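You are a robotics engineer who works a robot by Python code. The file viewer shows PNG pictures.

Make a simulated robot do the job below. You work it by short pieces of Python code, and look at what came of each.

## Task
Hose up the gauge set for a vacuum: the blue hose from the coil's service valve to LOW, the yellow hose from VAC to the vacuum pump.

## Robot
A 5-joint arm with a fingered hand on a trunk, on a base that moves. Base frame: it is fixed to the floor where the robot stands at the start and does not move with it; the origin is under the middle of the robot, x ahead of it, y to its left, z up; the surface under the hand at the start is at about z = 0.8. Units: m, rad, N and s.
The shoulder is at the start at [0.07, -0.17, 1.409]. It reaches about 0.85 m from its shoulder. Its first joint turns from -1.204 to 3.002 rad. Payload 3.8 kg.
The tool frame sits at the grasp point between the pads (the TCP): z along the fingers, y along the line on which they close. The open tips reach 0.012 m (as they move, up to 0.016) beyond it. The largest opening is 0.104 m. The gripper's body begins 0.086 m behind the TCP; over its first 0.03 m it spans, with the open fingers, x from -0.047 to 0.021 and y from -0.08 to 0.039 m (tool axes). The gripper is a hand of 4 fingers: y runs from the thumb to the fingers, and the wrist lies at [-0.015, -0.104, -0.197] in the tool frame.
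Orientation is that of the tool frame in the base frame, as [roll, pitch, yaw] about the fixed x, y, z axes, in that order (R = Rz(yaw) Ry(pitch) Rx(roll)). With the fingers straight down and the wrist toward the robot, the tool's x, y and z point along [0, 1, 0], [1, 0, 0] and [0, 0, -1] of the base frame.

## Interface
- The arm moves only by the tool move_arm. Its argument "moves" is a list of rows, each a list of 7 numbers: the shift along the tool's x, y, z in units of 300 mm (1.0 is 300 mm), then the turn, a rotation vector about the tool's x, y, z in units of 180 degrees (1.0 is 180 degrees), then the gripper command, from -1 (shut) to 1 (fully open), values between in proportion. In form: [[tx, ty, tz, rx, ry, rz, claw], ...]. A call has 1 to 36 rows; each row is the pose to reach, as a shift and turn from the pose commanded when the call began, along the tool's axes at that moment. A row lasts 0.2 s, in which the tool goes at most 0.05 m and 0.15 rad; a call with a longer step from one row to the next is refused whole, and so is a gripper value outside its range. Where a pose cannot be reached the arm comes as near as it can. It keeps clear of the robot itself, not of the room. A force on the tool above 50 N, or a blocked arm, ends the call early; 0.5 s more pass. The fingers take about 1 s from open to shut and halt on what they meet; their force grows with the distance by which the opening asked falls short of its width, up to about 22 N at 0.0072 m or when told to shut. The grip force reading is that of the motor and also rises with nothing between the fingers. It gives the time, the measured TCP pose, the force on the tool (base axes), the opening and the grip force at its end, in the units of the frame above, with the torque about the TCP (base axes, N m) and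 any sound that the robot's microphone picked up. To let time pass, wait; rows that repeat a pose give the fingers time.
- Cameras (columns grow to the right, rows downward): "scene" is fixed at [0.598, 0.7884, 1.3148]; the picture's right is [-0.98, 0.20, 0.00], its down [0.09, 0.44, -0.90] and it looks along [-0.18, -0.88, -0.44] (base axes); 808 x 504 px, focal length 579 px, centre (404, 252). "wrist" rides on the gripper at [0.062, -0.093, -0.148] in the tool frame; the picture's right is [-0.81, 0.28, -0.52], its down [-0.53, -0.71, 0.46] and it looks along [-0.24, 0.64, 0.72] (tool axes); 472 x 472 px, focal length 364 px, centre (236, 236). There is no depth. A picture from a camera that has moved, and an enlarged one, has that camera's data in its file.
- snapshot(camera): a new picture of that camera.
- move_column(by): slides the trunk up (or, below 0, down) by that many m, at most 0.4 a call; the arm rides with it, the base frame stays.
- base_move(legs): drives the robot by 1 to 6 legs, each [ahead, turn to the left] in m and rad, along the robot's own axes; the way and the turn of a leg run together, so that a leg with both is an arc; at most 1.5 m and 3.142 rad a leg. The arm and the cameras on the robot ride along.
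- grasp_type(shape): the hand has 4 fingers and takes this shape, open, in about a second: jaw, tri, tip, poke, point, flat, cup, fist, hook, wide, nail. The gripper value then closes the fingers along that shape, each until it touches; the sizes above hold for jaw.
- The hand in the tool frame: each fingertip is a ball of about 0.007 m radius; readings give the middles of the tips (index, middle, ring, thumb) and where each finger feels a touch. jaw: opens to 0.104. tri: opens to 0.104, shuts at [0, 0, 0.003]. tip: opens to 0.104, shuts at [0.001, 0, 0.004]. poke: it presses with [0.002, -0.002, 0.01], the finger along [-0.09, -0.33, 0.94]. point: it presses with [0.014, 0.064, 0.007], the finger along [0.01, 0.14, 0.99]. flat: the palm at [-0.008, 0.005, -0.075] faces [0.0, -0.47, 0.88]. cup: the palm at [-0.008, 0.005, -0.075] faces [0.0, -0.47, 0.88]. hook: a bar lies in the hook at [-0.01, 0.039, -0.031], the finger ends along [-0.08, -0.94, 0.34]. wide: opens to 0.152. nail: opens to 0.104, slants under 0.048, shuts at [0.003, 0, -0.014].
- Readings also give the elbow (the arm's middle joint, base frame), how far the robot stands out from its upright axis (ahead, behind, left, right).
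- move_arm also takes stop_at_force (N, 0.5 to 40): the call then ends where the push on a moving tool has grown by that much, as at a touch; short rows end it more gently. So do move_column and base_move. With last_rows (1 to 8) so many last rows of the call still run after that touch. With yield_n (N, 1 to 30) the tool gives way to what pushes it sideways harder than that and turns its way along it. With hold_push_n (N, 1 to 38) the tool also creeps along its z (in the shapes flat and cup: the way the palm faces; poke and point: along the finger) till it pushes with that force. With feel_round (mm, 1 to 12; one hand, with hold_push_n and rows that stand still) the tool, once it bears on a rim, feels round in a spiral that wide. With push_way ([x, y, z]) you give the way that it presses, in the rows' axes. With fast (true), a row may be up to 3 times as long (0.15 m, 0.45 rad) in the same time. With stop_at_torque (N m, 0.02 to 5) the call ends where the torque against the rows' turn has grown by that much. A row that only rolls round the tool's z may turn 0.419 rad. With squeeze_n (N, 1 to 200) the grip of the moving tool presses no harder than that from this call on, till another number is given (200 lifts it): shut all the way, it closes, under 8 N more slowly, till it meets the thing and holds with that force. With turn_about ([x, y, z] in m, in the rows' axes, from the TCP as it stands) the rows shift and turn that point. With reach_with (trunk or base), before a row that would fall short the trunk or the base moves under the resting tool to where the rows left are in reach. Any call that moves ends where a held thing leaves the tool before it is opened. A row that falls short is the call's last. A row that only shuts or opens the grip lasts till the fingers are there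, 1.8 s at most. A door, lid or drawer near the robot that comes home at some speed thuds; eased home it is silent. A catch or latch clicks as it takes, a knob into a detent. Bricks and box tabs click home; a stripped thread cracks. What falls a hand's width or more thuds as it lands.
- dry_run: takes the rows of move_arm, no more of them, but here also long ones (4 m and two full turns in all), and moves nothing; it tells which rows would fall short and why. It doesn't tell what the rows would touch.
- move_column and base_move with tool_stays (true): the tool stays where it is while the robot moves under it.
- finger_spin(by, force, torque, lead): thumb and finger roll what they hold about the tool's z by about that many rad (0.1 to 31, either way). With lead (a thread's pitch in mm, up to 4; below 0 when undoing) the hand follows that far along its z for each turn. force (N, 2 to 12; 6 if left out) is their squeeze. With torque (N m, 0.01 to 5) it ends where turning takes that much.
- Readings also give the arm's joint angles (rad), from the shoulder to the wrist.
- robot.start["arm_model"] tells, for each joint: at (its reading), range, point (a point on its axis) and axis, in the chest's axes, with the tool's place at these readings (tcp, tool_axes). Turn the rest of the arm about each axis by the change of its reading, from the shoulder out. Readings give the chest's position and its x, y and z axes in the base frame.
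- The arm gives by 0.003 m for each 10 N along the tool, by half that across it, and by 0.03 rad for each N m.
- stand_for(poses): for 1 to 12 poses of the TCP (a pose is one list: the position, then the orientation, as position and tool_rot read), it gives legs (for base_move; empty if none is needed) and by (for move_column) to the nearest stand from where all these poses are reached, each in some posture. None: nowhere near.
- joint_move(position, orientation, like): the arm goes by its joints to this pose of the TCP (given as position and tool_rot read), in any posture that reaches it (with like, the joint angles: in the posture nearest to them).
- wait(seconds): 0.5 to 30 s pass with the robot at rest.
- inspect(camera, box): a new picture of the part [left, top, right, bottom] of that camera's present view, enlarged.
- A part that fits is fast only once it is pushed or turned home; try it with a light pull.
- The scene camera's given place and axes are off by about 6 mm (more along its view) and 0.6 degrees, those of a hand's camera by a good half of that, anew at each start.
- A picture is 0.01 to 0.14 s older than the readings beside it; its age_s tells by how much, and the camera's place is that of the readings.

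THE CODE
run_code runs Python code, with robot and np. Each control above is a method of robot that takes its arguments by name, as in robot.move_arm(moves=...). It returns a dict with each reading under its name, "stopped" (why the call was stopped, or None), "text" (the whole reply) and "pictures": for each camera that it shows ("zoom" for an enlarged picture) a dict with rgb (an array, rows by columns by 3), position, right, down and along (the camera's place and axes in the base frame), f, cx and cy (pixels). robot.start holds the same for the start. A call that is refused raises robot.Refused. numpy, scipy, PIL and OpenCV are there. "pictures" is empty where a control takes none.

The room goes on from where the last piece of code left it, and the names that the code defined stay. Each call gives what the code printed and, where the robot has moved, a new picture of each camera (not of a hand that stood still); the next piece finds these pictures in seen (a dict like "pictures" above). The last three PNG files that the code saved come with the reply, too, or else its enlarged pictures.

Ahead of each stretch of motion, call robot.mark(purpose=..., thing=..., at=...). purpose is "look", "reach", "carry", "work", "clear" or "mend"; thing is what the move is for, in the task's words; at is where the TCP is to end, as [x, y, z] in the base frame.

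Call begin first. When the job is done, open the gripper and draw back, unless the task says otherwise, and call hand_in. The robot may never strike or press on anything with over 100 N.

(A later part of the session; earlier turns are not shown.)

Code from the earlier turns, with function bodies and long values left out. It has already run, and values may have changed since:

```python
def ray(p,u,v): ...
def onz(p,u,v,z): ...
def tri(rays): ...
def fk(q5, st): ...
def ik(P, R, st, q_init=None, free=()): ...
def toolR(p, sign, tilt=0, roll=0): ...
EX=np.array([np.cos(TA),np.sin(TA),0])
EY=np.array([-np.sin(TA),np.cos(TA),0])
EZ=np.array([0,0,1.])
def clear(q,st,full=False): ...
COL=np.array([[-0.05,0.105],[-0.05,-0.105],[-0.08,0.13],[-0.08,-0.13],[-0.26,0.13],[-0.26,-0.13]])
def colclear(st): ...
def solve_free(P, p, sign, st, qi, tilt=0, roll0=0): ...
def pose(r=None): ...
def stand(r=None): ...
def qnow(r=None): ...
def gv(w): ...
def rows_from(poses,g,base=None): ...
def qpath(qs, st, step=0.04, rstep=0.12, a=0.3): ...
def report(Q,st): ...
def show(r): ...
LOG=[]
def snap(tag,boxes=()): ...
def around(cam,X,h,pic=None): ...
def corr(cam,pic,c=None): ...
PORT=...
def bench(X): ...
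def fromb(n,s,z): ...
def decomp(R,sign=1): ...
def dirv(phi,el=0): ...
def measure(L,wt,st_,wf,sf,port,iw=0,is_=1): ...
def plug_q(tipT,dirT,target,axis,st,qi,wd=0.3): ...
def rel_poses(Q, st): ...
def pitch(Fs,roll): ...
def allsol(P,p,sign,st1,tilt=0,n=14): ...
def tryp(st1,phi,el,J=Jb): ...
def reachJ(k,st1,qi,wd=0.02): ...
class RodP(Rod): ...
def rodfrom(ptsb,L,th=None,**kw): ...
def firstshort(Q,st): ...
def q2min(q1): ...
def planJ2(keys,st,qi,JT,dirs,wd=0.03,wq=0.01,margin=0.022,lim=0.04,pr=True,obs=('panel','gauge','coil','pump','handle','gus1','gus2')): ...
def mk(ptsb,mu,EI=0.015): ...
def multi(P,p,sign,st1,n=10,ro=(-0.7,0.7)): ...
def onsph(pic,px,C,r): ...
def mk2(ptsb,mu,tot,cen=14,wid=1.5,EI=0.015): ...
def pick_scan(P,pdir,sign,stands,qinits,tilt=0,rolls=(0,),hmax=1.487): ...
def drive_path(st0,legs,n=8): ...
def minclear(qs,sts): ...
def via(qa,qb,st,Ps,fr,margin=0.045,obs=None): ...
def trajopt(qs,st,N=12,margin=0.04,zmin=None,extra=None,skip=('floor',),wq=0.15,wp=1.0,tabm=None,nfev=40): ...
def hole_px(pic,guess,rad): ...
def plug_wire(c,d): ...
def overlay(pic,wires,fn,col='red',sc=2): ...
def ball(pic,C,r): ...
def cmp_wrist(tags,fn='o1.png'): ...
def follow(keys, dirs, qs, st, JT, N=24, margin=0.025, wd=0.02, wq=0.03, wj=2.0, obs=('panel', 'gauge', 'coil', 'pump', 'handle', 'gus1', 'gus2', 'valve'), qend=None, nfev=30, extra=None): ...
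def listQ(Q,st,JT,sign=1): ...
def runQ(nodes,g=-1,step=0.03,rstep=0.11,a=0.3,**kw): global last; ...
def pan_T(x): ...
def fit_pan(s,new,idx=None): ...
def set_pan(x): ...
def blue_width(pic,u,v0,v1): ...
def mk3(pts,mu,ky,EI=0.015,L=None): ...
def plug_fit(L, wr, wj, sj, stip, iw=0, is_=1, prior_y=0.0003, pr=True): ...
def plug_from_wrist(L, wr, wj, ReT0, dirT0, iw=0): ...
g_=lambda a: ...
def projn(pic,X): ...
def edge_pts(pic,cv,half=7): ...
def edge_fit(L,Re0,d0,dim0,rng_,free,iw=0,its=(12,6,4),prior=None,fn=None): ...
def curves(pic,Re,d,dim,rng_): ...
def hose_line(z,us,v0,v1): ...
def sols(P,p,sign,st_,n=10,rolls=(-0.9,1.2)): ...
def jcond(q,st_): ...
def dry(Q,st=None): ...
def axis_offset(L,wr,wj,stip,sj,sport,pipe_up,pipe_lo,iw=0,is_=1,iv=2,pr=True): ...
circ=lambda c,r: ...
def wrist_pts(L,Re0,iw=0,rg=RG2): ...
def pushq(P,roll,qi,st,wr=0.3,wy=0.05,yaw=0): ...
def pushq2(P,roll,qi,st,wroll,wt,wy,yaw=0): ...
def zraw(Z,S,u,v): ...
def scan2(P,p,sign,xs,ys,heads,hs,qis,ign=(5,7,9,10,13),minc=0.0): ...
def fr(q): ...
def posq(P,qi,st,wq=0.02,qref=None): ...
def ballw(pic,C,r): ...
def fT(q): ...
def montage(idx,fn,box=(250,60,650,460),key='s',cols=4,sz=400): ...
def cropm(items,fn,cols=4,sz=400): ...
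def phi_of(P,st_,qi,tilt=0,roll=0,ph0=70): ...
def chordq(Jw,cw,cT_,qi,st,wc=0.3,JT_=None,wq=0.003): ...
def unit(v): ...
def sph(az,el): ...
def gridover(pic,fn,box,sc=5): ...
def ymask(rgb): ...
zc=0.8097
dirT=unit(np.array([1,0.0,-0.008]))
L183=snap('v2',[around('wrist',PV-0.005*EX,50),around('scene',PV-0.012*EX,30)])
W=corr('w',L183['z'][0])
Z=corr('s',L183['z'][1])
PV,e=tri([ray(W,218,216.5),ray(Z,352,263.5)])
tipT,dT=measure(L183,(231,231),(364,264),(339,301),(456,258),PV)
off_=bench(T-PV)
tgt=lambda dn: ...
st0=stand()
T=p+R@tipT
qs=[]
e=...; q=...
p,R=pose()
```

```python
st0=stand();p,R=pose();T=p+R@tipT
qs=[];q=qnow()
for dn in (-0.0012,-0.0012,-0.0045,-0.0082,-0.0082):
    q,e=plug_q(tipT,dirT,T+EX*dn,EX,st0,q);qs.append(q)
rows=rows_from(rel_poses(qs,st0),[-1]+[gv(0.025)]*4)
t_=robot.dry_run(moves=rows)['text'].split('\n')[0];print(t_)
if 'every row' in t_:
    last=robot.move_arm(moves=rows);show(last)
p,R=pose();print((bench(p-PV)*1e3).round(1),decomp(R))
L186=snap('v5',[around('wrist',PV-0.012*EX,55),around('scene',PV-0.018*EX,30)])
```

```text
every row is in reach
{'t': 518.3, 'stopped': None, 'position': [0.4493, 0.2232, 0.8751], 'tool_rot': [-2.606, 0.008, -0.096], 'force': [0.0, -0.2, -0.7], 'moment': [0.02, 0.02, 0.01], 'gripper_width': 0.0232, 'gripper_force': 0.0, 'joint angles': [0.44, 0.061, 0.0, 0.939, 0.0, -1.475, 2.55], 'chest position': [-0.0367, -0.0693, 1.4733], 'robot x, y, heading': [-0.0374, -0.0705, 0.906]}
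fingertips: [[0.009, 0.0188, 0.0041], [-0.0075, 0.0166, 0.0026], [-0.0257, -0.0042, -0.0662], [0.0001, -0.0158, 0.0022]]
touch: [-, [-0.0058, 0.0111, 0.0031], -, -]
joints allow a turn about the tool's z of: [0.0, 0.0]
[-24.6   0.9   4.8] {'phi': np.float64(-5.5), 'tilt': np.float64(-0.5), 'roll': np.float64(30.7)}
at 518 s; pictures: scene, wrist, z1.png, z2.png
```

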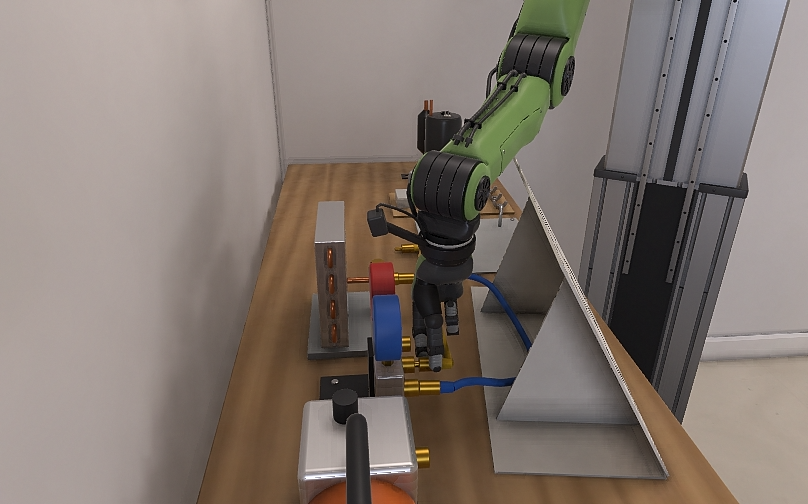

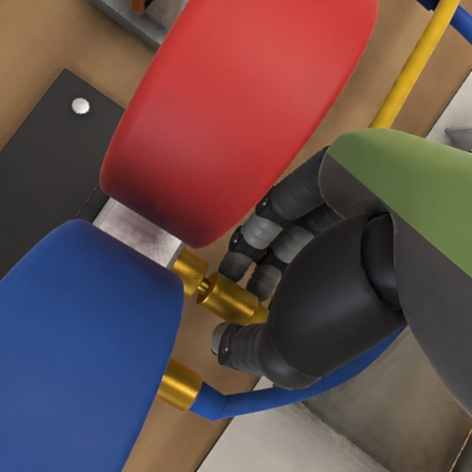

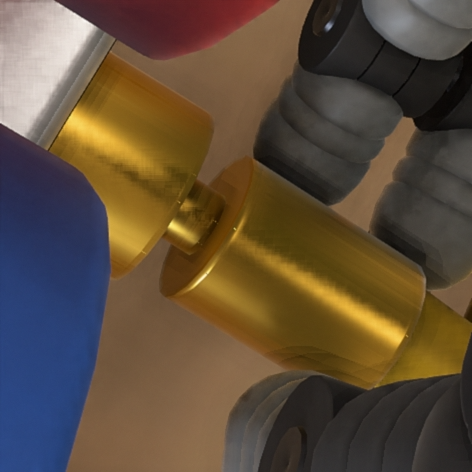

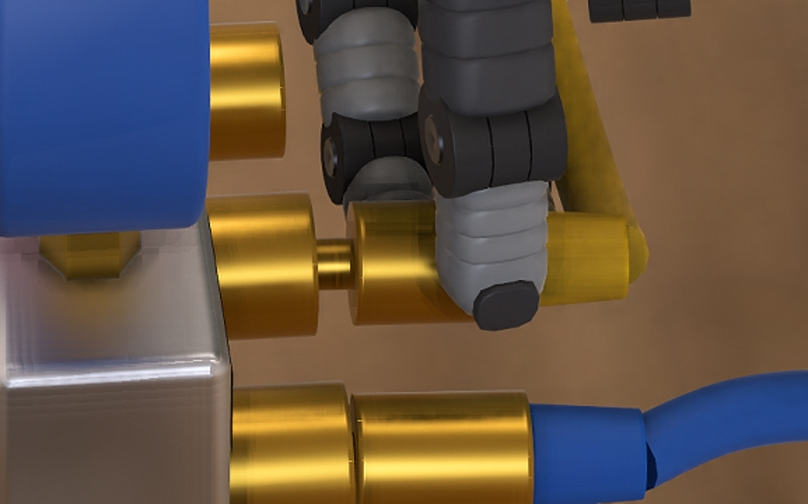

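```python
st0=stand();p,R=pose();T=p+R@tipT
q,e=plug_q(tipT,dirT,T-0.002*EX+0.0012*R[:,2],EX,st0,qnow())
rows=rows_from(rel_poses([q]*4,st0),[gv(0.025),gv(0.025),-1,-1])
last=robot.move_arm(moves=rows);show(last)
p,R=pose();print((bench(p-PV)*1e3).round(1),decomp(R))
L187=snap('v6',[around('wrist',PV-0.012*EX,55),around('scene',PV-0.018*EX,30)])
```

```text
{'t': 520.2, 'stopped': None, 'position': [0.4477, 0.2228, 0.8736], 'tool_rot': [-2.598, 0.004, -0.098], 'force': [-0.8, -2.1, 0.0], 'moment': [-0.01, 0.03, -0.02], 'gripper_width': 0.0091, 'gripper_force': 18.0, 'joint angles': [0.429, 0.058, 0.0, 0.953, 0.0, -1.471, 2.552], 'chest position': [-0.0366, -0.0696, 1.4733], 'robot x, y, heading': [-0.0375, -0.0705, 0.906]}
mean force: [-0.34, -1.16, -0.01]
fingertips: [[0.0094, 0.015, 0.0052], [-0.0089, 0.0133, 0.0045], [-0.0252, -0.007, -0.0617], [0.0002, -0.0116, 0.0032]]
touch: [[0.0091, 0.0105, 0.0032], [-0.0081, 0.0081, 0.0045], -, [-0.0006, -0.0072, 0.0026]]
joints allow a turn about the tool's z of: [0.0, 0.0]
[-26.1   0.4   3.3] {'phi': np.float64(-5.6), 'tilt': np.float64(-0.2), 'roll': np.float64(31.1)}
at 520 s; pictures: scene, wrist, z1.png, z2.png
```

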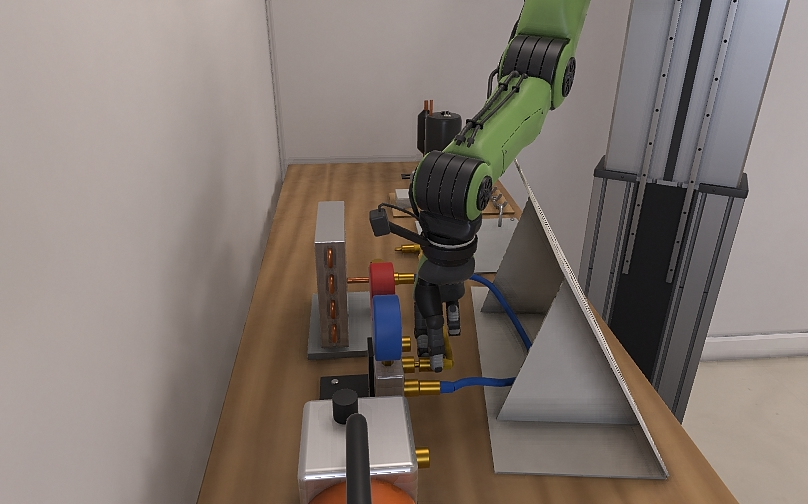

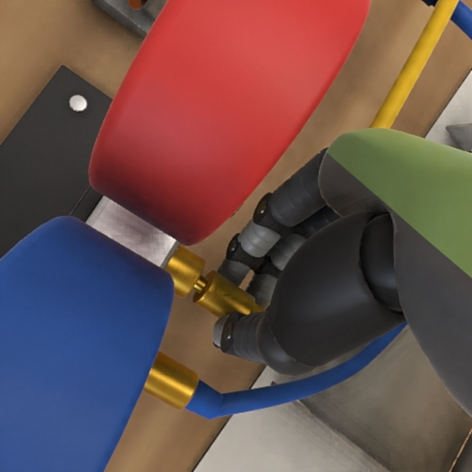

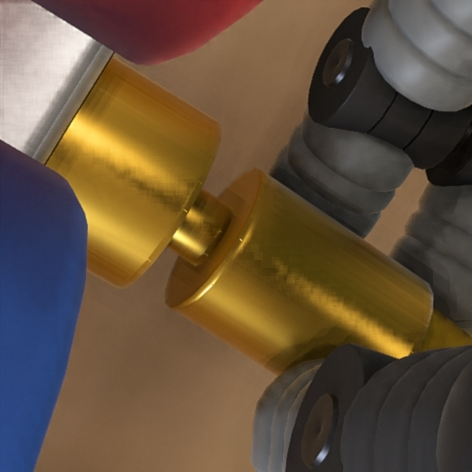

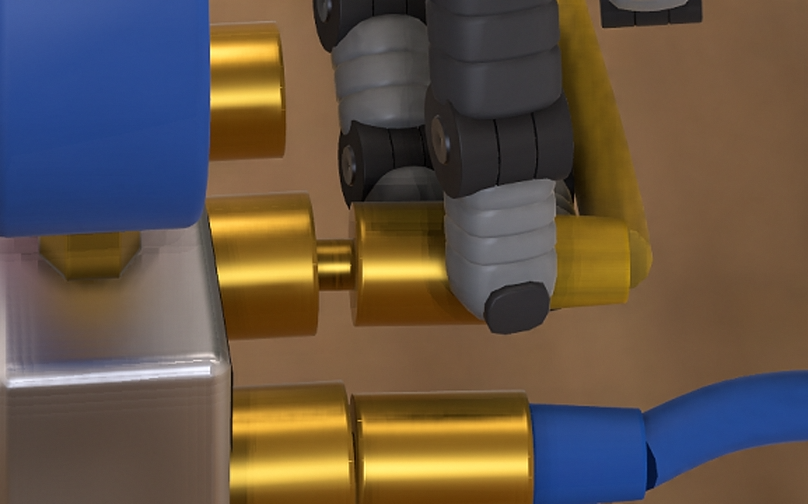

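```python
st0=stand();p,R=pose();T=p+R@tipT
qs=[];q=qnow()
for dn in (0.003,0.006,0.009,0.0125):
    q,e=plug_q(tipT,dirT,T+EX*dn+EZ*min(dn/0.003,1)*0.0008,EX,st0,q);qs.append(q)
rows=rows_from(rel_poses([qnow()]+qs+[qs[-1]]*2,st0),-1)
t_=robot.dry_run(moves=rows)['text'].split('\n')[0];print(t_)
if 'every row' in t_:
    last=robot.move_arm(moves=rows,stop_at_force=22);show(last)
p,R=pose();print((bench(p-PV)*1e3).round(1),decomp(R))
L188=snap('v7',[around('wrist',PV-0.012*EX,55),around('scene',PV-0.018*EX,30)])
```

```text
every row is in reach
{'t': 521.8, 'stopped': None, 'position': [0.4554, 0.2221, 0.8748], 'tool_rot': [-2.624, 0.014, -0.099], 'force': [-7.2, -2.5, 0.8], 'moment': [-0.04, 0.08, -0.08], 'gripper_width': 0.008, 'gripper_force': 22.2, 'joint angles': [0.471, 0.066, 0.0, 0.885, 0.0, -1.471, 2.546], 'chest position': [-0.0404, -0.0695, 1.4742], 'robot x, y, heading': [-0.0375, -0.0705, 0.906]}
mean force: [-7.65, -2.45, -0.27]
fingertips: [[0.0082, 0.0149, 0.005], [-0.0099, 0.012, 0.0045], [-0.0254, -0.0039, -0.0661], [-0.0013, -0.0114, 0.0042]]
touch: [[0.0078, 0.0114, 0.005], [-0.0095, 0.0086, 0.0041], -, [-0.0009, -0.0063, 0.0025]]
joints allow a turn about the tool's z of: [0.0, 0.0]
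heard: snap
[-18.4   0.5   4.5] {'phi': np.float64(-5.7), 'tilt': np.float64(-0.8), 'roll': np.float64(29.7)}
at 522 s; pictures: scene, wrist, z1.png, z2.png
```

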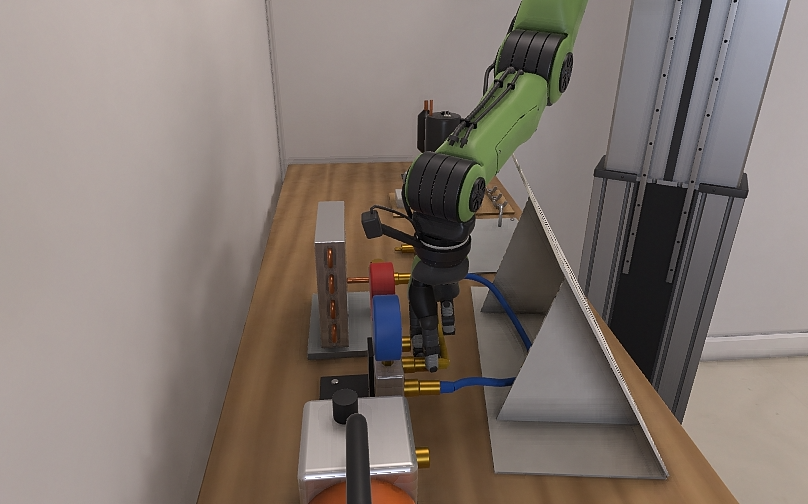

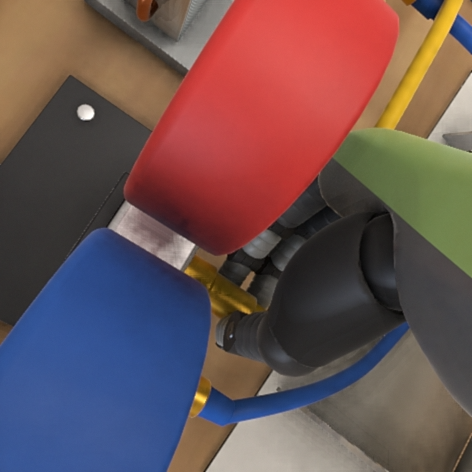

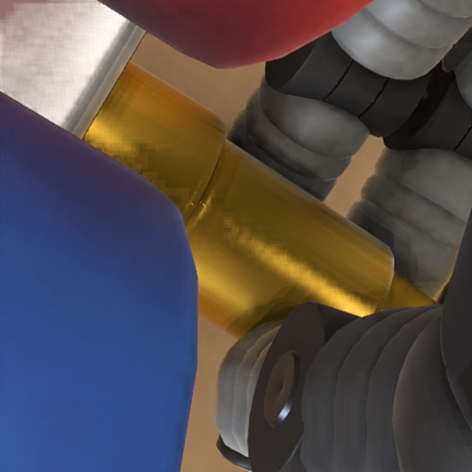

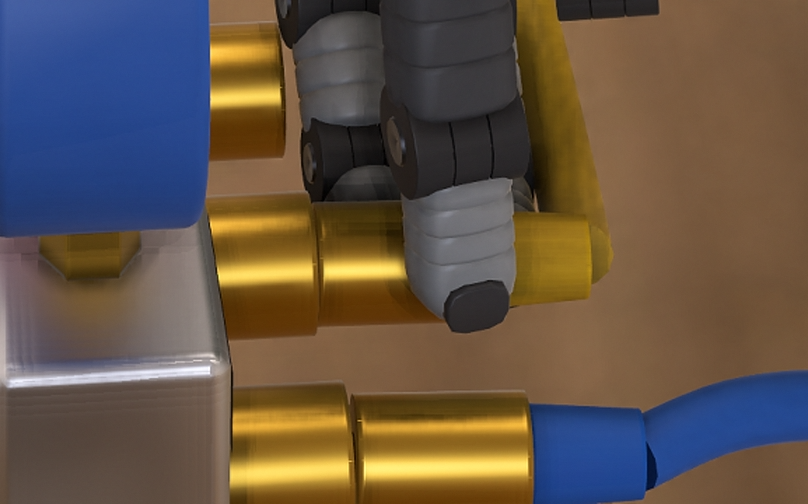

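```python
st0=stand();p,R=pose();T=p+R@tipT
qs=[];q=qnow()
for dn in (-0.003,-0.006,-0.0085):
    q,e=plug_q(tipT,dirT,T+EX*dn,EX,st0,q);qs.append(q)
rows=rows_from(rel_poses(qs+[qs[-1]]*2,st0),-1)
t_=robot.dry_run(moves=rows)['text'].split('\n')[0];print(t_)
if 'every row' in t_:
    last=robot.move_arm(moves=rows);show(last)
p,R=pose();print((bench(p-PV)*1e3).round(1),decomp(R))
L189=snap('v8',[around('scene',PV-0.018*EX,30)])
```

```text
every row is in reach
{'t': 522.9, 'stopped': None, 'position': [0.4529, 0.2232, 0.8743], 'tool_rot': [-2.601, 0.002, -0.103], 'force': [3.7, -3.1, 0.0], 'moment': [-0.01, 0.02, -0.01], 'gripper_width': 0.008, 'gripper_force': 22.0, 'joint angles': [0.44, 0.063, 0.0, 0.939, 0.0, -1.468, 2.553], 'chest position': [-0.0368, -0.0695, 1.4743], 'robot x, y, heading': [-0.0374, -0.0705, 0.904]}
mean force: [2.59, -3.41, 0.06]
fingertips: [[0.0096, 0.015, 0.0051], [-0.009, 0.0122, 0.0042], [-0.0254, -0.0039, -0.0661], [0.0007, -0.0117, 0.0033]]
touch: [[0.0089, 0.0103, 0.0049], [-0.0087, 0.0086, 0.0038], -, [-0.0005, -0.0068, 0.0035]]
joints allow a turn about the tool's z of: [0.0, 0.0]
[-21.    1.3   4. ] {'phi': np.float64(-5.9), 'tilt': np.float64(-0.1), 'roll': np.float64(31.0)}
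at 523 s; pictures: scene, wrist, z1.png
```

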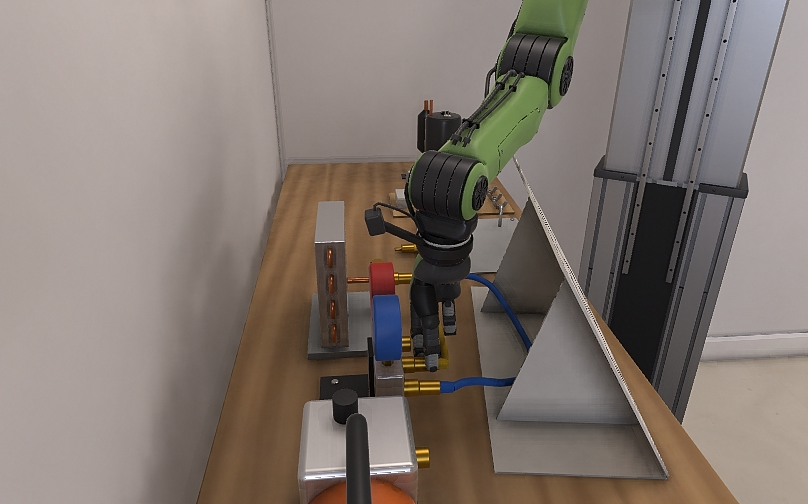

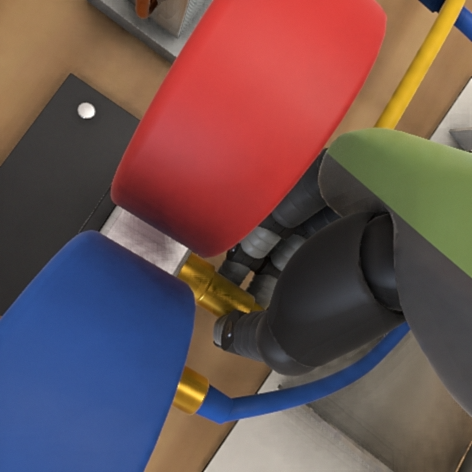

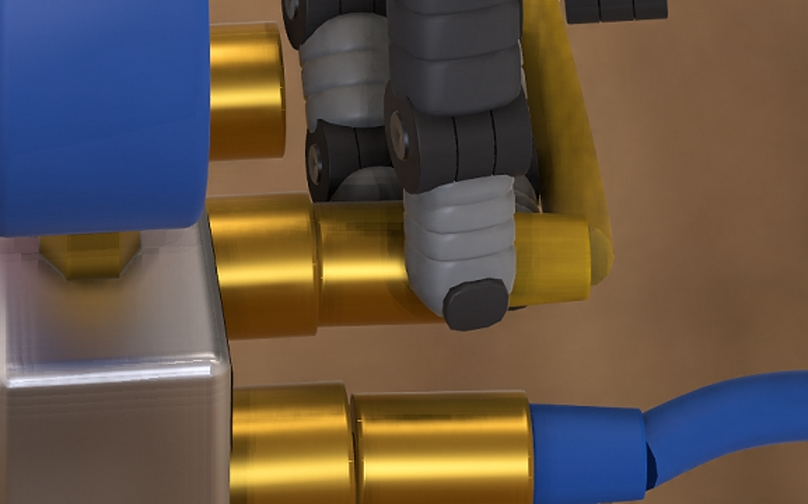

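```python
L190=snap('farp',[('scene',[385,228,450,269])])
Z=corr('s',L190['z'][0]);st0=stand()
for hd in (52.2,48,44,40):
  for ph in (-14,-8,-2):
    for ro in (-3,0,3):
      for o in pick_scan(fromb(0.409,-0.183,0.8125),dirv(ph),1,[(st0[0],st0[1],hd)],[(-0.2,0.4,1.4,-1.7,2.4)],rolls=(ro,)): print(hd,ph,o[1:])
print(COL,colclear(st0))
```

```text
48 -8 (-3, np.float64(1.478), [-0.23, 0.39, 1.27, -1.61, 2.52], {'coil': (0.054, 4), 'stud': (0.031, 13)})
48 -2 (-3, np.float64(1.438), [-0.33, 0.44, 1.5, -1.72, 2.47], {'coil': (0.057, 4), 'stud': (0.034, 13)})
48 -2 (0, np.float64(1.477), [-0.29, 0.41, 1.34, -1.55, 2.46], {'stud': (0.034, 13)})
44 -14 (-3, np.float64(1.459), [-0.18, 0.38, 1.31, -1.72, 2.54], {'coil': (0.054, 4), 'stud': (0.029, 13)})
44 -8 (-3, np.float64(1.416), [-0.27, 0.43, 1.55, -1.84, 2.47], {'coil': (0.054, 4), 'stud': (0.031, 13)})
44 -8 (0, np.float64(1.457), [-0.24, 0.39, 1.4, -1.67, 2.47], {'stud': (0.031, 13)})
44 -2 (-3, np.float64(1.379), [-0.34, 0.47, 1.73, -1.92, 2.41], {'coil': (0.057, 4), 'stud': (0.034, 13)})
44 -2 (0, np.float64(1.421), [-0.32, 0.44, 1.59, -1.75, 2.41], {'stud': (0.034, 13)})
44 -2 (3, np.float64(1.463), [-0.29, 0.4, 1.43, -1.58, 2.4], {'stud': (0.034, 13)})
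40 -14 (0, np.float64(1.43), [-0.19, 0.38, 1.47, -1.8, 2.49], {'stud': (0.029, 13)})
40 -14 (3, np.float64(1.475), [-0.16, 0.35, 1.29, -1.61, 2.48], {'stud': (0.028, 13)})
40 -8 (0, np.float64(1.39), [-0.26, 0.43, 1.67, -1.9, 2.42], {'stud': (0.031, 13)})
40 -8 (3, np.float64(1.436), [-0.24, 0.39, 1.51, -1.72, 2.41], {'stud': (0.031, 13)})
40 -2 (3, np.float64(1.403), [-0.3, 0.43, 1.67, -1.78, 2.35], {'stud': (0.034, 13)})
[[-0.05   0.105]
 [-0.05  -0.105]
 [-0.08   0.13 ]
 [-0.08  -0.13 ]
 [-0.26   0.13 ]
 [-0.26  -0.13 ]] 0.07586299377087401
at 523 s; pictures: z1.png
```

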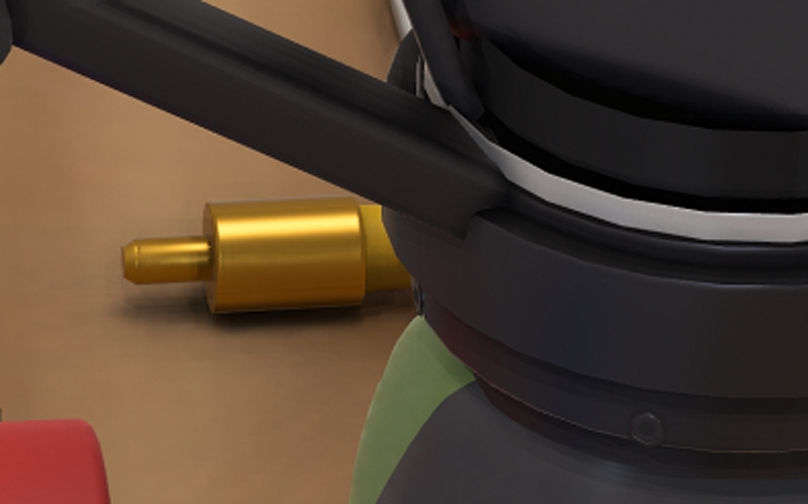

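```python
st0=stand();p,R=pose();b=bench(p);print(b)
nodes=[];q=qnow()
for P,ph in (((b[0]+0.001,b[1]-0.008,b[2]+0.016),-5.8),((b[0]-0.002,b[1]-0.022,b[2]+0.042),-4),((0.412,0.19,0.945),5),((0.412,0.08,0.955),14),((0.418,-0.03,0.945),14),((0.42,-0.10,0.92),10)):
    q,ro,e=solve_free(fromb(*P),dirv(ph),1,st0,q,0,0.3);nodes.append(q);print(q.round(2),round(np.degrees(ro)),e.round(5),{k:v for k,v in clear(q,st0,True).items() if v[0]<0.04})
sw=drive_path(st0,[(0,np.radians(43)-st0[2])],6);print(minclear([q],sw),bench(fk(q,sw[-1])[0]),decomp(fk(q,sw[-1])[1]))
Q=qpath([qnow()]+nodes,st0,step=0.035,rstep=0.1);report(Q,st0);print(dry(Q))
```

```text
[0.428  0.2678 0.8743]
[ 0.41  0.07  1.05 -1.55  2.55] 30 0.0 {'gauge': (0.014, 7)}
[ 0.36  0.08  1.22 -1.68  2.52] 29 0.0 {'gauge': (0.015, 7)}
[ 0.2   0.13  1.53 -1.87  2.36] 26 0.0 {'panel': (0.037, 29)}
[-0.02  0.27  1.79 -1.99  2.21] 17 0.0 {}
[-0.23  0.41  1.88 -1.99  2.26] 6 0.0 {}
[-0.34  0.47  1.8  -1.93  2.36] 0 0.0 {}
{} [ 0.41   -0.1711  0.92  ] {'phi': np.float64(0.9), 'tilt': np.float64(-0.0), 'roll': np.float64(-0.4)}
15 rows; end [ 0.4077 -0.1419  0.92  ] [-0.34  0.47  1.8  -1.93  2.36] {'panel': (0.037, 29), 'gauge': (0.014, 7), 'blow': (0.044, 12)}
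every row is in reach
at 523 s; pictures: scene, wrist
```

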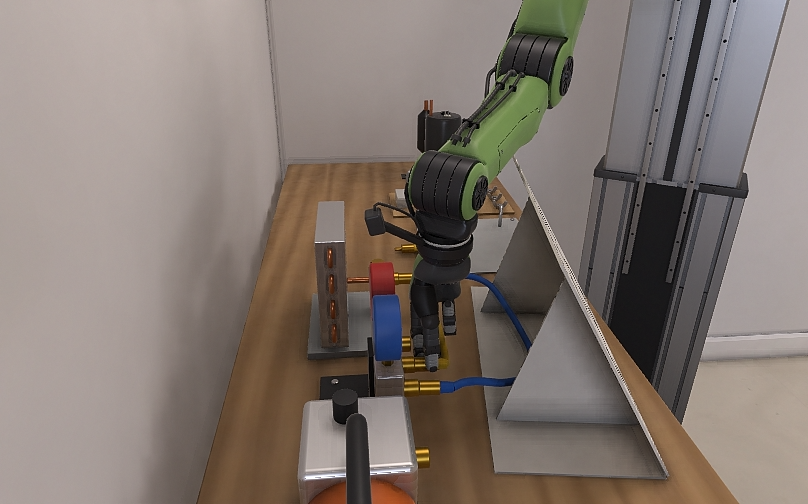

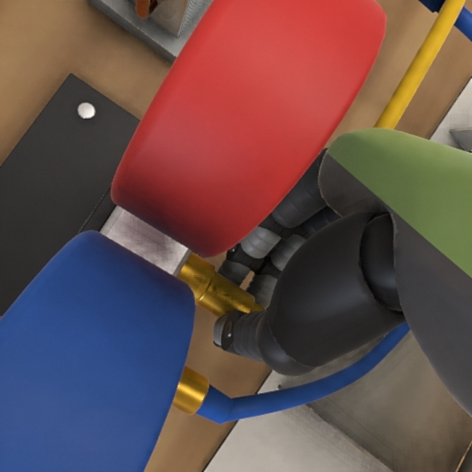

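```python
robot.mark(purpose='clear',thing='yellow hose',at=[float(v) for v in fk(nodes[1],st0)[0]])
last=robot.move_arm(moves=[[0.001/0.3,0,0,0,0,0,gv(0.027)]]);show(last)
ok=runQ(nodes[:2],g=gv(0.027),step=0.008,rstep=0.05,stop_at_force=5)
if ok:
    robot.mark(purpose='reach',thing='yellow hose',at=[float(v) for v in fromb(0.409,-0.183,0.812)])
    ok=runQ(nodes[2:],g=gv(0.034),step=0.035,rstep=0.1)
if ok:
    last=robot.base_move(legs=[[0,float(np.radians(43)-stand()[2])]]);show(last)
p,R=pose();print(bench(p),decomp(R),np.degrees(stand()[2]))
L191=snap('far1',[around('wrist',fromb(0.405,-0.183,0.81),70),('scene',[385,228,450,269]),('scene',[350,230,550,400])])
```

```text
{'t': 525.2, 'stopped': None, 'position': [0.453, 0.2215, 0.874], 'tool_rot': [-2.601, 0.004, -0.096], 'force': [0.4, -0.2, 0.1], 'moment': [-0.02, -0.04, 0.0], 'gripper_width': 0.0289, 'gripper_force': 0.0, 'joint angles': [0.438, 0.063, 0.0, 0.939, 0.0, -1.466, 2.55], 'chest position': [-0.038, -0.0691, 1.4736], 'robot x, y, heading': [-0.0374, -0.0705, 0.906]}
fingertips: [[0.0094, 0.0212, 0.0037], [-0.0085, 0.0213, 0.0043], [-0.0255, -0.0063, -0.0554], [-0.0001, -0.0207, 0.0029]]
joints allow a turn about the tool's z of: [0.0, 0.0]
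8 rows; end [0.4474 0.2022 0.9156] [ 0.36  0.08  1.22 -1.68  2.52] {'panel': (0.04, 18), 'gauge': (0.015, 5), 'blow': (0.036, 12)}
every row is in reach
{'t': 527.8, 'stopped': None, 'position': [0.4469, 0.2019, 0.9162], 'tool_rot': [-2.627, -0.002, -0.07], 'force': [-0.8, 0.1, -0.3], 'moment': [-0.01, -0.01, 0.0], 'gripper_width': 0.0289, 'gripper_force': 0.2, 'joint angles': [0.351, 0.084, 0.0, 1.225, 0.0, -1.682, 2.517], 'chest position': [-0.0381, -0.0691, 1.4736], 'robot x, y, heading': [-0.0374, -0.0705, 0.906]}
fingertips: [[0.0094, 0.0212, 0.0037], [-0.0085, 0.0213, 0.0043], [-0.0255, -0.0063, -0.0554], [-0.0001, -0.0207, 0.0029]]
joints allow a turn about the tool's z of: [0.0, 0.0]
14 rows; end [ 0.4065 -0.1413  0.9193] [-0.34  0.47  1.8  -1.93  2.36] {'panel': (0.037, 29), 'gauge': (0.019, 7)}
every row is in reach
{'t': 531.0, 'stopped': None, 'position': [0.4061, -0.141, 0.9184], 'tool_rot': [3.133, 0.0, 0.173], 'force': [-0.3, -0.4, -0.1], 'moment': [-0.03, -0.05, 0.0], 'gripper_width': 0.0354, 'gripper_force': 0.1, 'joint angles': [-0.332, 0.469, 0.0, 1.798, 0.0, -1.927, 2.358], 'chest position': [-0.0381, -0.0693, 1.4736], 'robot x, y, heading': [-0.0374, -0.0705, 0.906]}
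fingertips: [[0.009, 0.0244, 0.0048], [-0.0084, 0.0242, 0.0035], [-0.0255, -0.0063, -0.0554], [0.0001, -0.0248, 0.0038]]
joints allow a turn about the tool's z of: [0.0, 0.0]
{'t': 532.2, 'stopped': None, 'position': [0.3914, -0.2093, 0.9178], 'tool_rot': [3.134, -0.001, 0.013], 'force': [-0.4, 1.1, 0.0], 'moment': [-0.04, 0.02, -0.01], 'gripper_width': 0.0354, 'gripper_force': 0.0, 'joint angles': [-0.333, 0.471, 0.0, 1.796, 0.0, -1.923, 2.358], 'chest position': [-0.0377, -0.0676, 1.4738], 'robot x, y, heading': [-0.0373, -0.0636, 0.748]}
fingertips: [[0.009, 0.0244, 0.0048], [-0.0084, 0.0242, 0.0035], [-0.0255, -0.0063, -0.0554], [0.0001, -0.0248, 0.0038]]
[ 0.4105 -0.1687  0.9178] {'phi': np.float64(0.7), 'tilt': np.float64(0.1), 'roll': np.float64(-0.4)} 43.030650754095326
at 532 s; pictures: scene, wrist, z1.png, z2.png, z3.png
```

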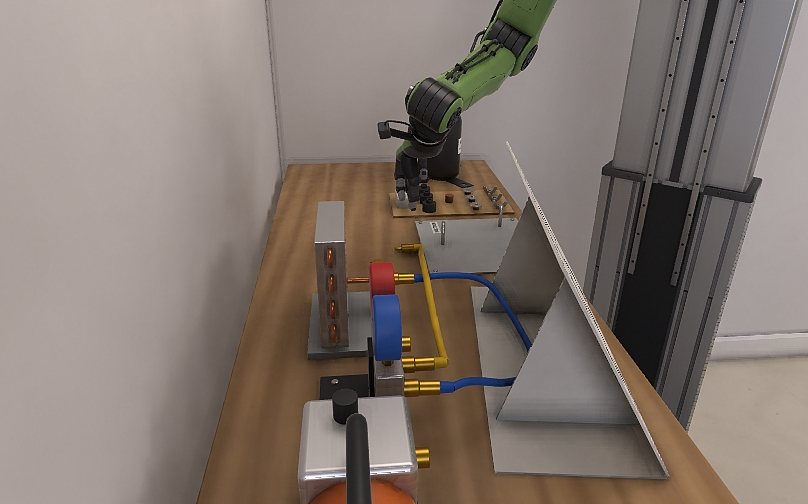

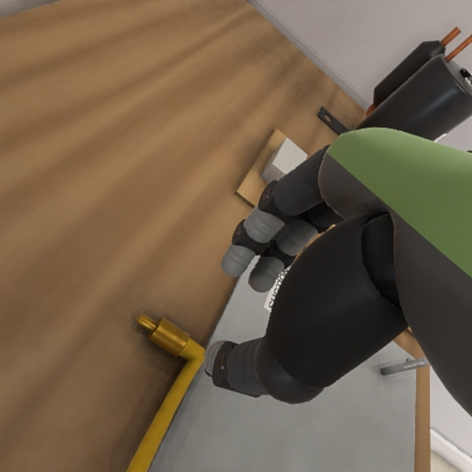

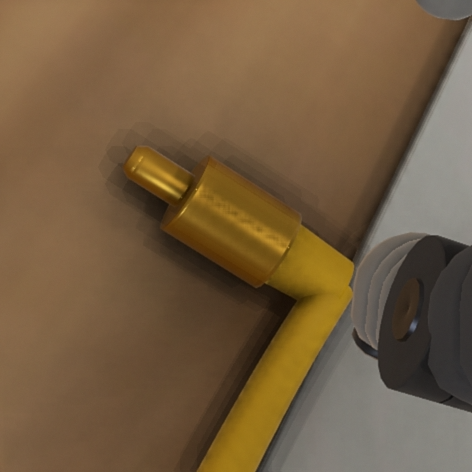

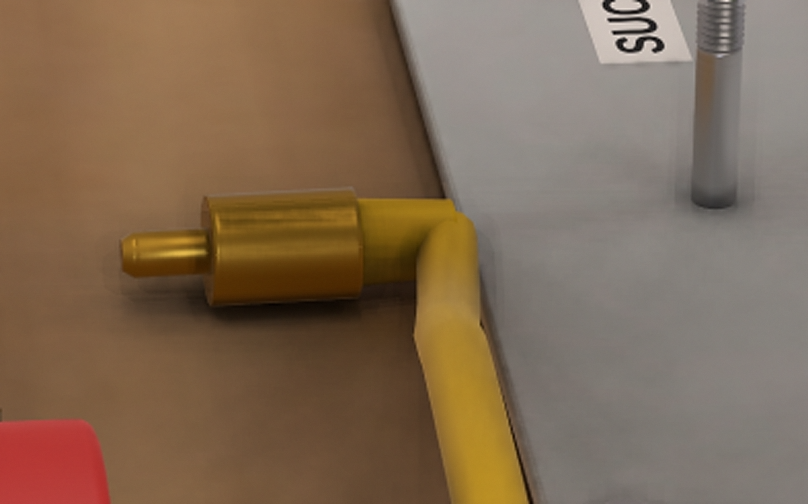

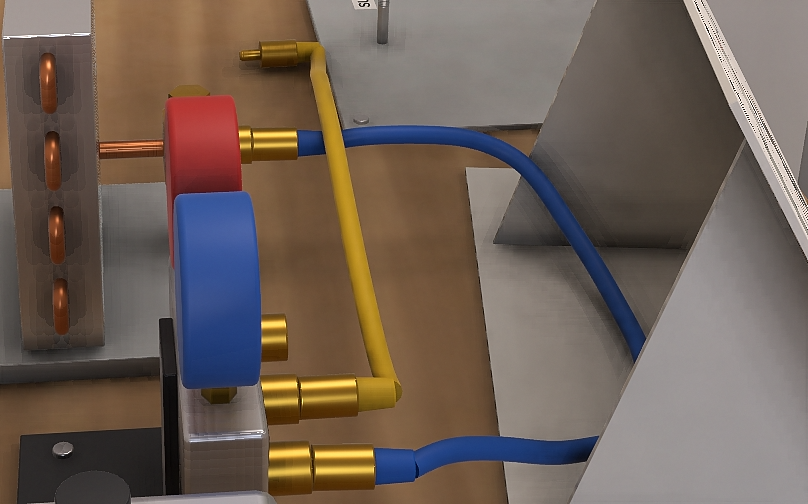

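```python
W=corr('w',L191['z'][0]);Z=corr('s',L191['z'][1])
pts={}
for nm,w_,s_ in (('tip',(133,162),(122,254)),('front',((210+162)/2,(156+229)/2),(207,251)),('rear',((302+256)/2,(214+289)/2),(358,243))):
    X,e=tri([ray(W,*w_),ray(Z,*s_)]);pts[nm]=X;print(nm,bench(X).round(4),np.round(e,4),'| flat',bench(onz(W,*w_,zc)).round(4),bench(onz(Z,*s_,zc)).round(4))
d=unit(pts['tip']-pts['rear']);print(bench(d),np.degrees(np.arctan2(d[1],d[0])),np.degrees(np.arcsin(d[2])))
C=(pts['front']+pts['rear'])/2
overlay(W,plug_wire(C,d),'a.png');overlay(Z,plug_wire(C,d),'b.png',sc=1)
```

```text
tip [ 0.435  -0.1856  0.8095] [0.0002 0.0002] | flat [ 0.4348 -0.1855  0.8097] [ 0.4352 -0.1851  0.8097]
front [ 0.4214 -0.1871  0.8085] [0.0002 0.0002] | flat [ 0.4218 -0.1866  0.8097] [ 0.4214 -0.1848  0.8097]
rear [ 0.3968 -0.1883  0.8081] [0.0004 0.0004] | flat [ 0.3976 -0.1875  0.8097] [ 0.3968 -0.1853  0.8097]
[0.9968 0.0711 0.0352] -1.716456642442723 2.0150096498334156
at 532 s; pictures: a.png, b.png
```

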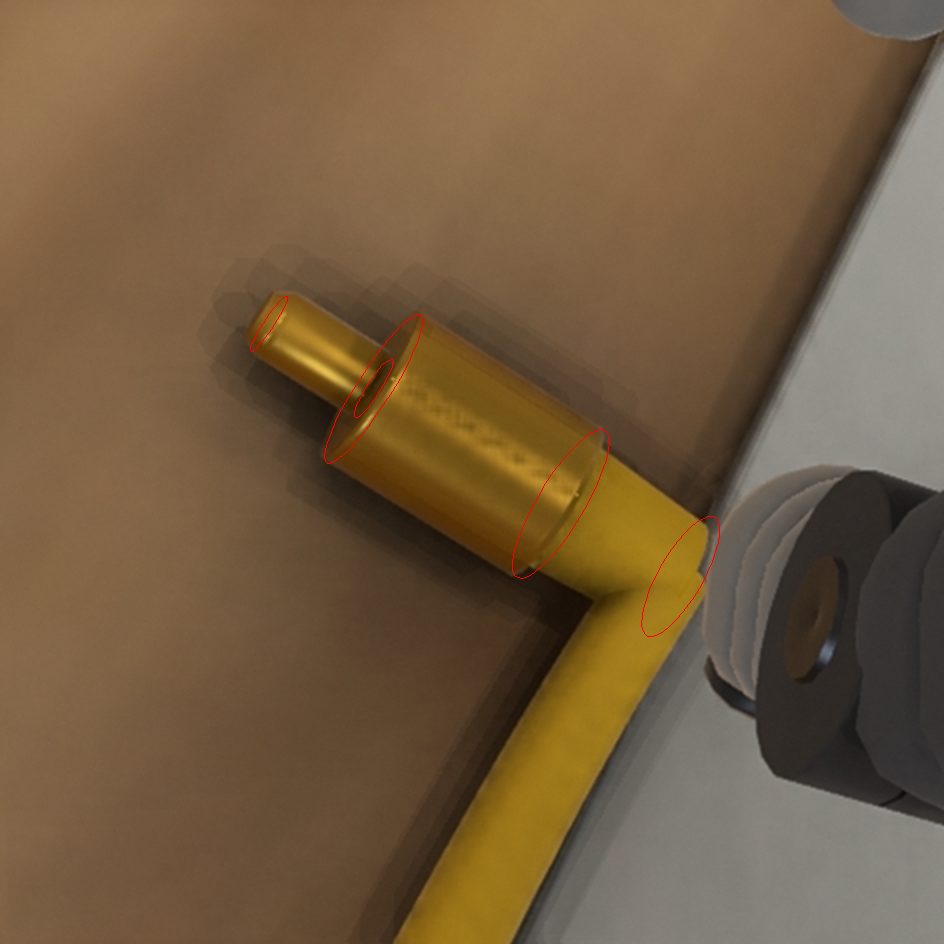

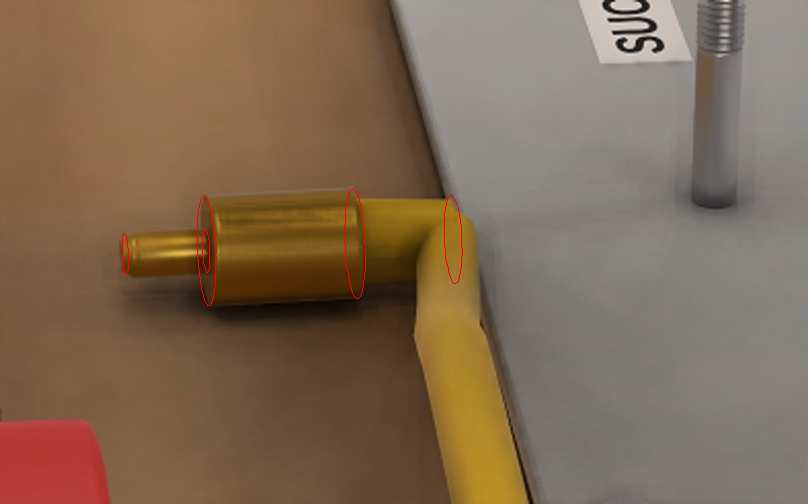

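```python
st0=stand();p,R=pose();off=p-fk(qnow(),st0)[0]
C=fromb(0.4095,-0.1868,0.8092);d=dirv(-3.0)
RG=toolR(d,1,0,np.radians(-0.8))
PG=np.r_[C[:2],0.8122]+0.0012*RG[:,1]-0.0003*RG[:,0]
qG,sG,e=ik(PG-off,RG,st0,qnow(),free=(3,));print(qG,sG,e,off,clear(qG,sG,True))
ok=runQ([qG],g=gv(0.032),step=0.025,rstep=0.08)
if ok:
    last=robot.move_column(by=-(pose()[0][2]-0.8235));show(last)
p,R=pose();print((R.T@(C-p)).round(4),decomp(R))
L192=snap('far2',[around('wrist',C,70),around('scene',C+[0,0,0.01],22)]);W=corr('w',L192['z'][0])
overlay(W,plug_wire(C,d)+[ballw(W,p+R@np.array(last['fingertips'][k]),0.007) for k in (0,1,3)],'a.png')
```

```text
[-0.3188  0.4463  1.6178 -1.7898  2.4084] [-0.0377 -0.0676  0.751   1.4117] 8.833367160640374e-14 [ 0.0006  0.0004 -0.0006] {'table': (0.032, 12), 'stud': (0.033, 13)}
2 rows; end [ 0.3876 -0.2288  0.8749] [-0.32  0.45  1.62 -1.79  2.41] {}
every row is in reach
{'t': 533.0, 'stopped': None, 'position': [0.3867, -0.2289, 0.8754], 'tool_rot': [3.127, 0.0, -0.05], 'force': [-1.0, -0.8, -1.1], 'moment': [-0.01, 0.01, -0.03], 'gripper_width': 0.0327, 'gripper_force': 0.0, 'joint angles': [-0.323, 0.445, 0.0, 1.623, 0.0, -1.791, 2.409], 'chest position': [-0.0376, -0.0692, 1.4746], 'robot x, y, heading': [-0.0373, -0.0636, 0.749]}
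fingertips: [[0.0092, 0.0237, 0.0039], [-0.0076, 0.0225, 0.0045], [-0.0255, -0.0063, -0.0554], [0.0005, -0.0223, 0.0018]]
joints allow a turn about the tool's z of: [0.0, 0.0]
{'t': 534.2, 'stopped': None, 'position': [0.3867, -0.2299, 0.8227], 'tool_rot': [3.127, 0.0, -0.05], 'force': [-0.5, -1.3, -0.1], 'moment': [-0.01, 0.01, 0.02], 'gripper_width': 0.032, 'gripper_force': 0.1, 'joint angles': [-0.321, 0.445, 0.0, 1.616, 0.0, -1.785, 2.409], 'chest position': [-0.0378, -0.0681, 1.4231], 'robot x, y, heading': [-0.0373, -0.0636, 0.749]}
fingertips: [[0.0092, 0.0237, 0.0039], [-0.0091, 0.0228, 0.0041], [-0.0258, -0.0075, -0.0569], [-0.0003, -0.024, 0.0031]]
[ 0.0017 -0.003   0.0135] {'phi': np.float64(-2.9), 'tilt': np.float64(0.0), 'roll': np.float64(-0.8)}
at 534 s; pictures: scene, wrist, z1.png, z2.png, a.png
```

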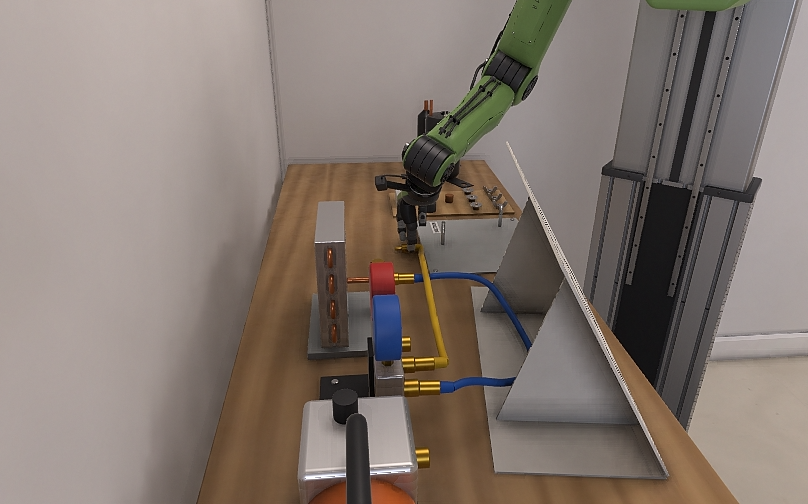

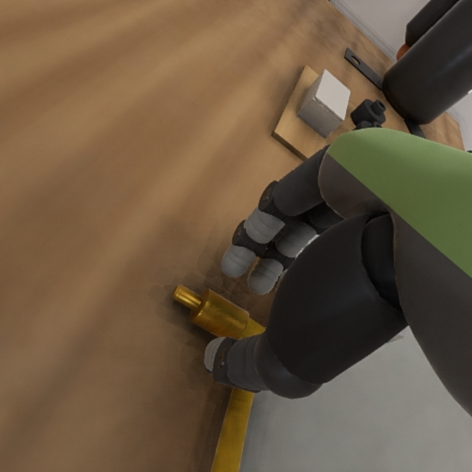

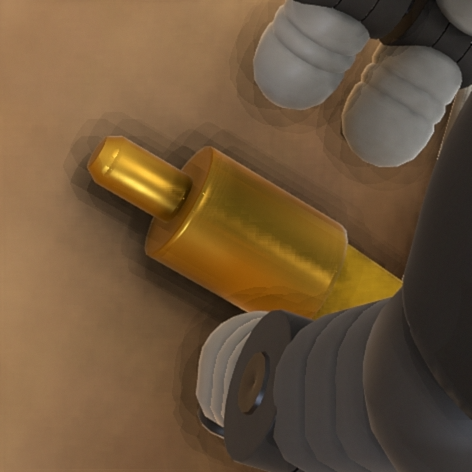

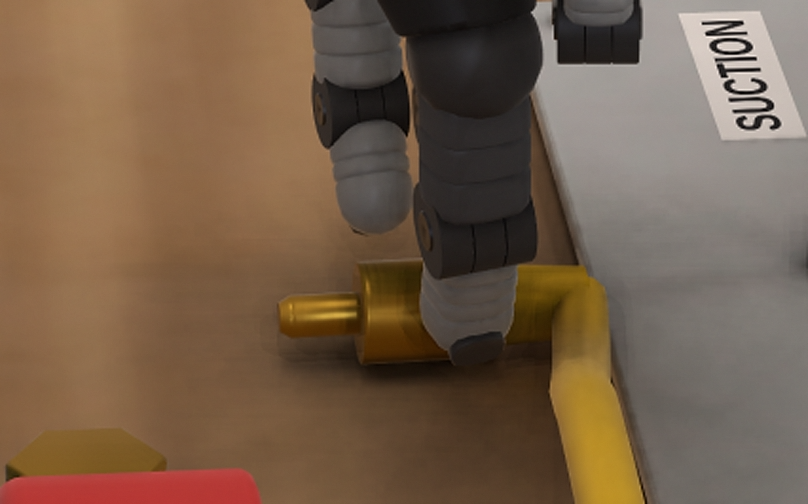

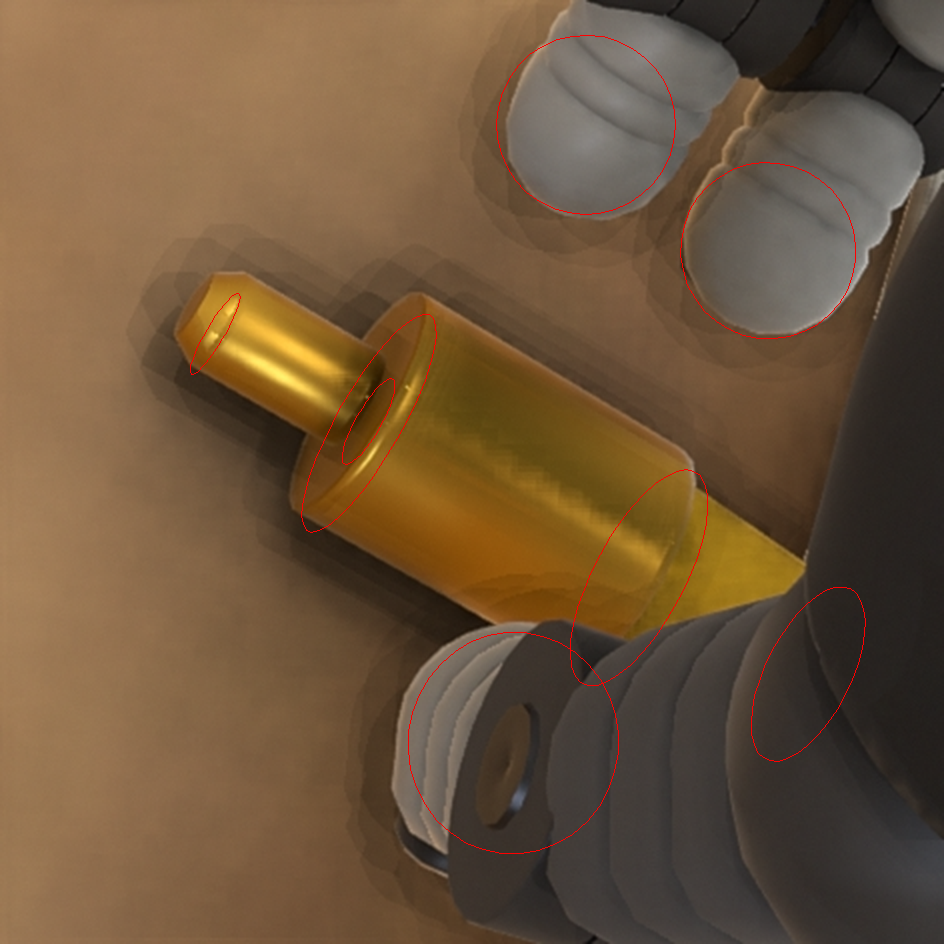

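```python
st0=stand();p,R=pose();off=p-fk(qnow(),st0)[0]
Pt=p+0.0027*R[:,0]+0.0005*R[:,1]
q1_,ro,e=solve_free(Pt-off,dirv(-3.3),1,st0,qnow(),0,0)
last=robot.move_arm(moves=rows_from(rel_poses([q1_]*2,st0),gv(0.028)))
last=robot.move_column(by=-(pose()[0][2]-0.8108),stop_at_force=8);show(last)
p,R=pose();print((R.T@(C-p)).round(4),decomp(R))
L193=snap('far3',[around('wrist',C,70),around('scene',C+[0,0,0.01],22)]);W=corr('w',L193['z'][0])
```

```text
{'t': 536.5, 'stopped': None, 'position': [0.39, -0.2285, 0.8122], 'tool_rot': [3.124, 0.002, -0.059], 'force': [0.1, 0.3, 4.8], 'moment': [0.13, -0.05, -0.04], 'gripper_width': 0.0268, 'gripper_force': 0.1, 'joint angles': [-0.309, 0.445, 0.0, 1.606, 0.0, -1.792, 2.41], 'chest position': [-0.0383, -0.0682, 1.4126], 'robot x, y, heading': [-0.0373, -0.0636, 0.749]}
fingertips: [[0.0079, 0.0209, 0.0041], [-0.009, 0.0211, 0.0046], [-0.0251, -0.0065, -0.0541], [0.0014, -0.0206, 0.0031]]
touch: [-, -, -, [0.0051, -0.0247, 0.0122]]
[-0.0015 -0.0012  0.003 ] {'phi': np.float64(-3.4), 'tilt': np.float64(-0.1), 'roll': np.float64(-1.0)}
at 536 s; pictures: scene, wrist, z1.png, z2.png
```

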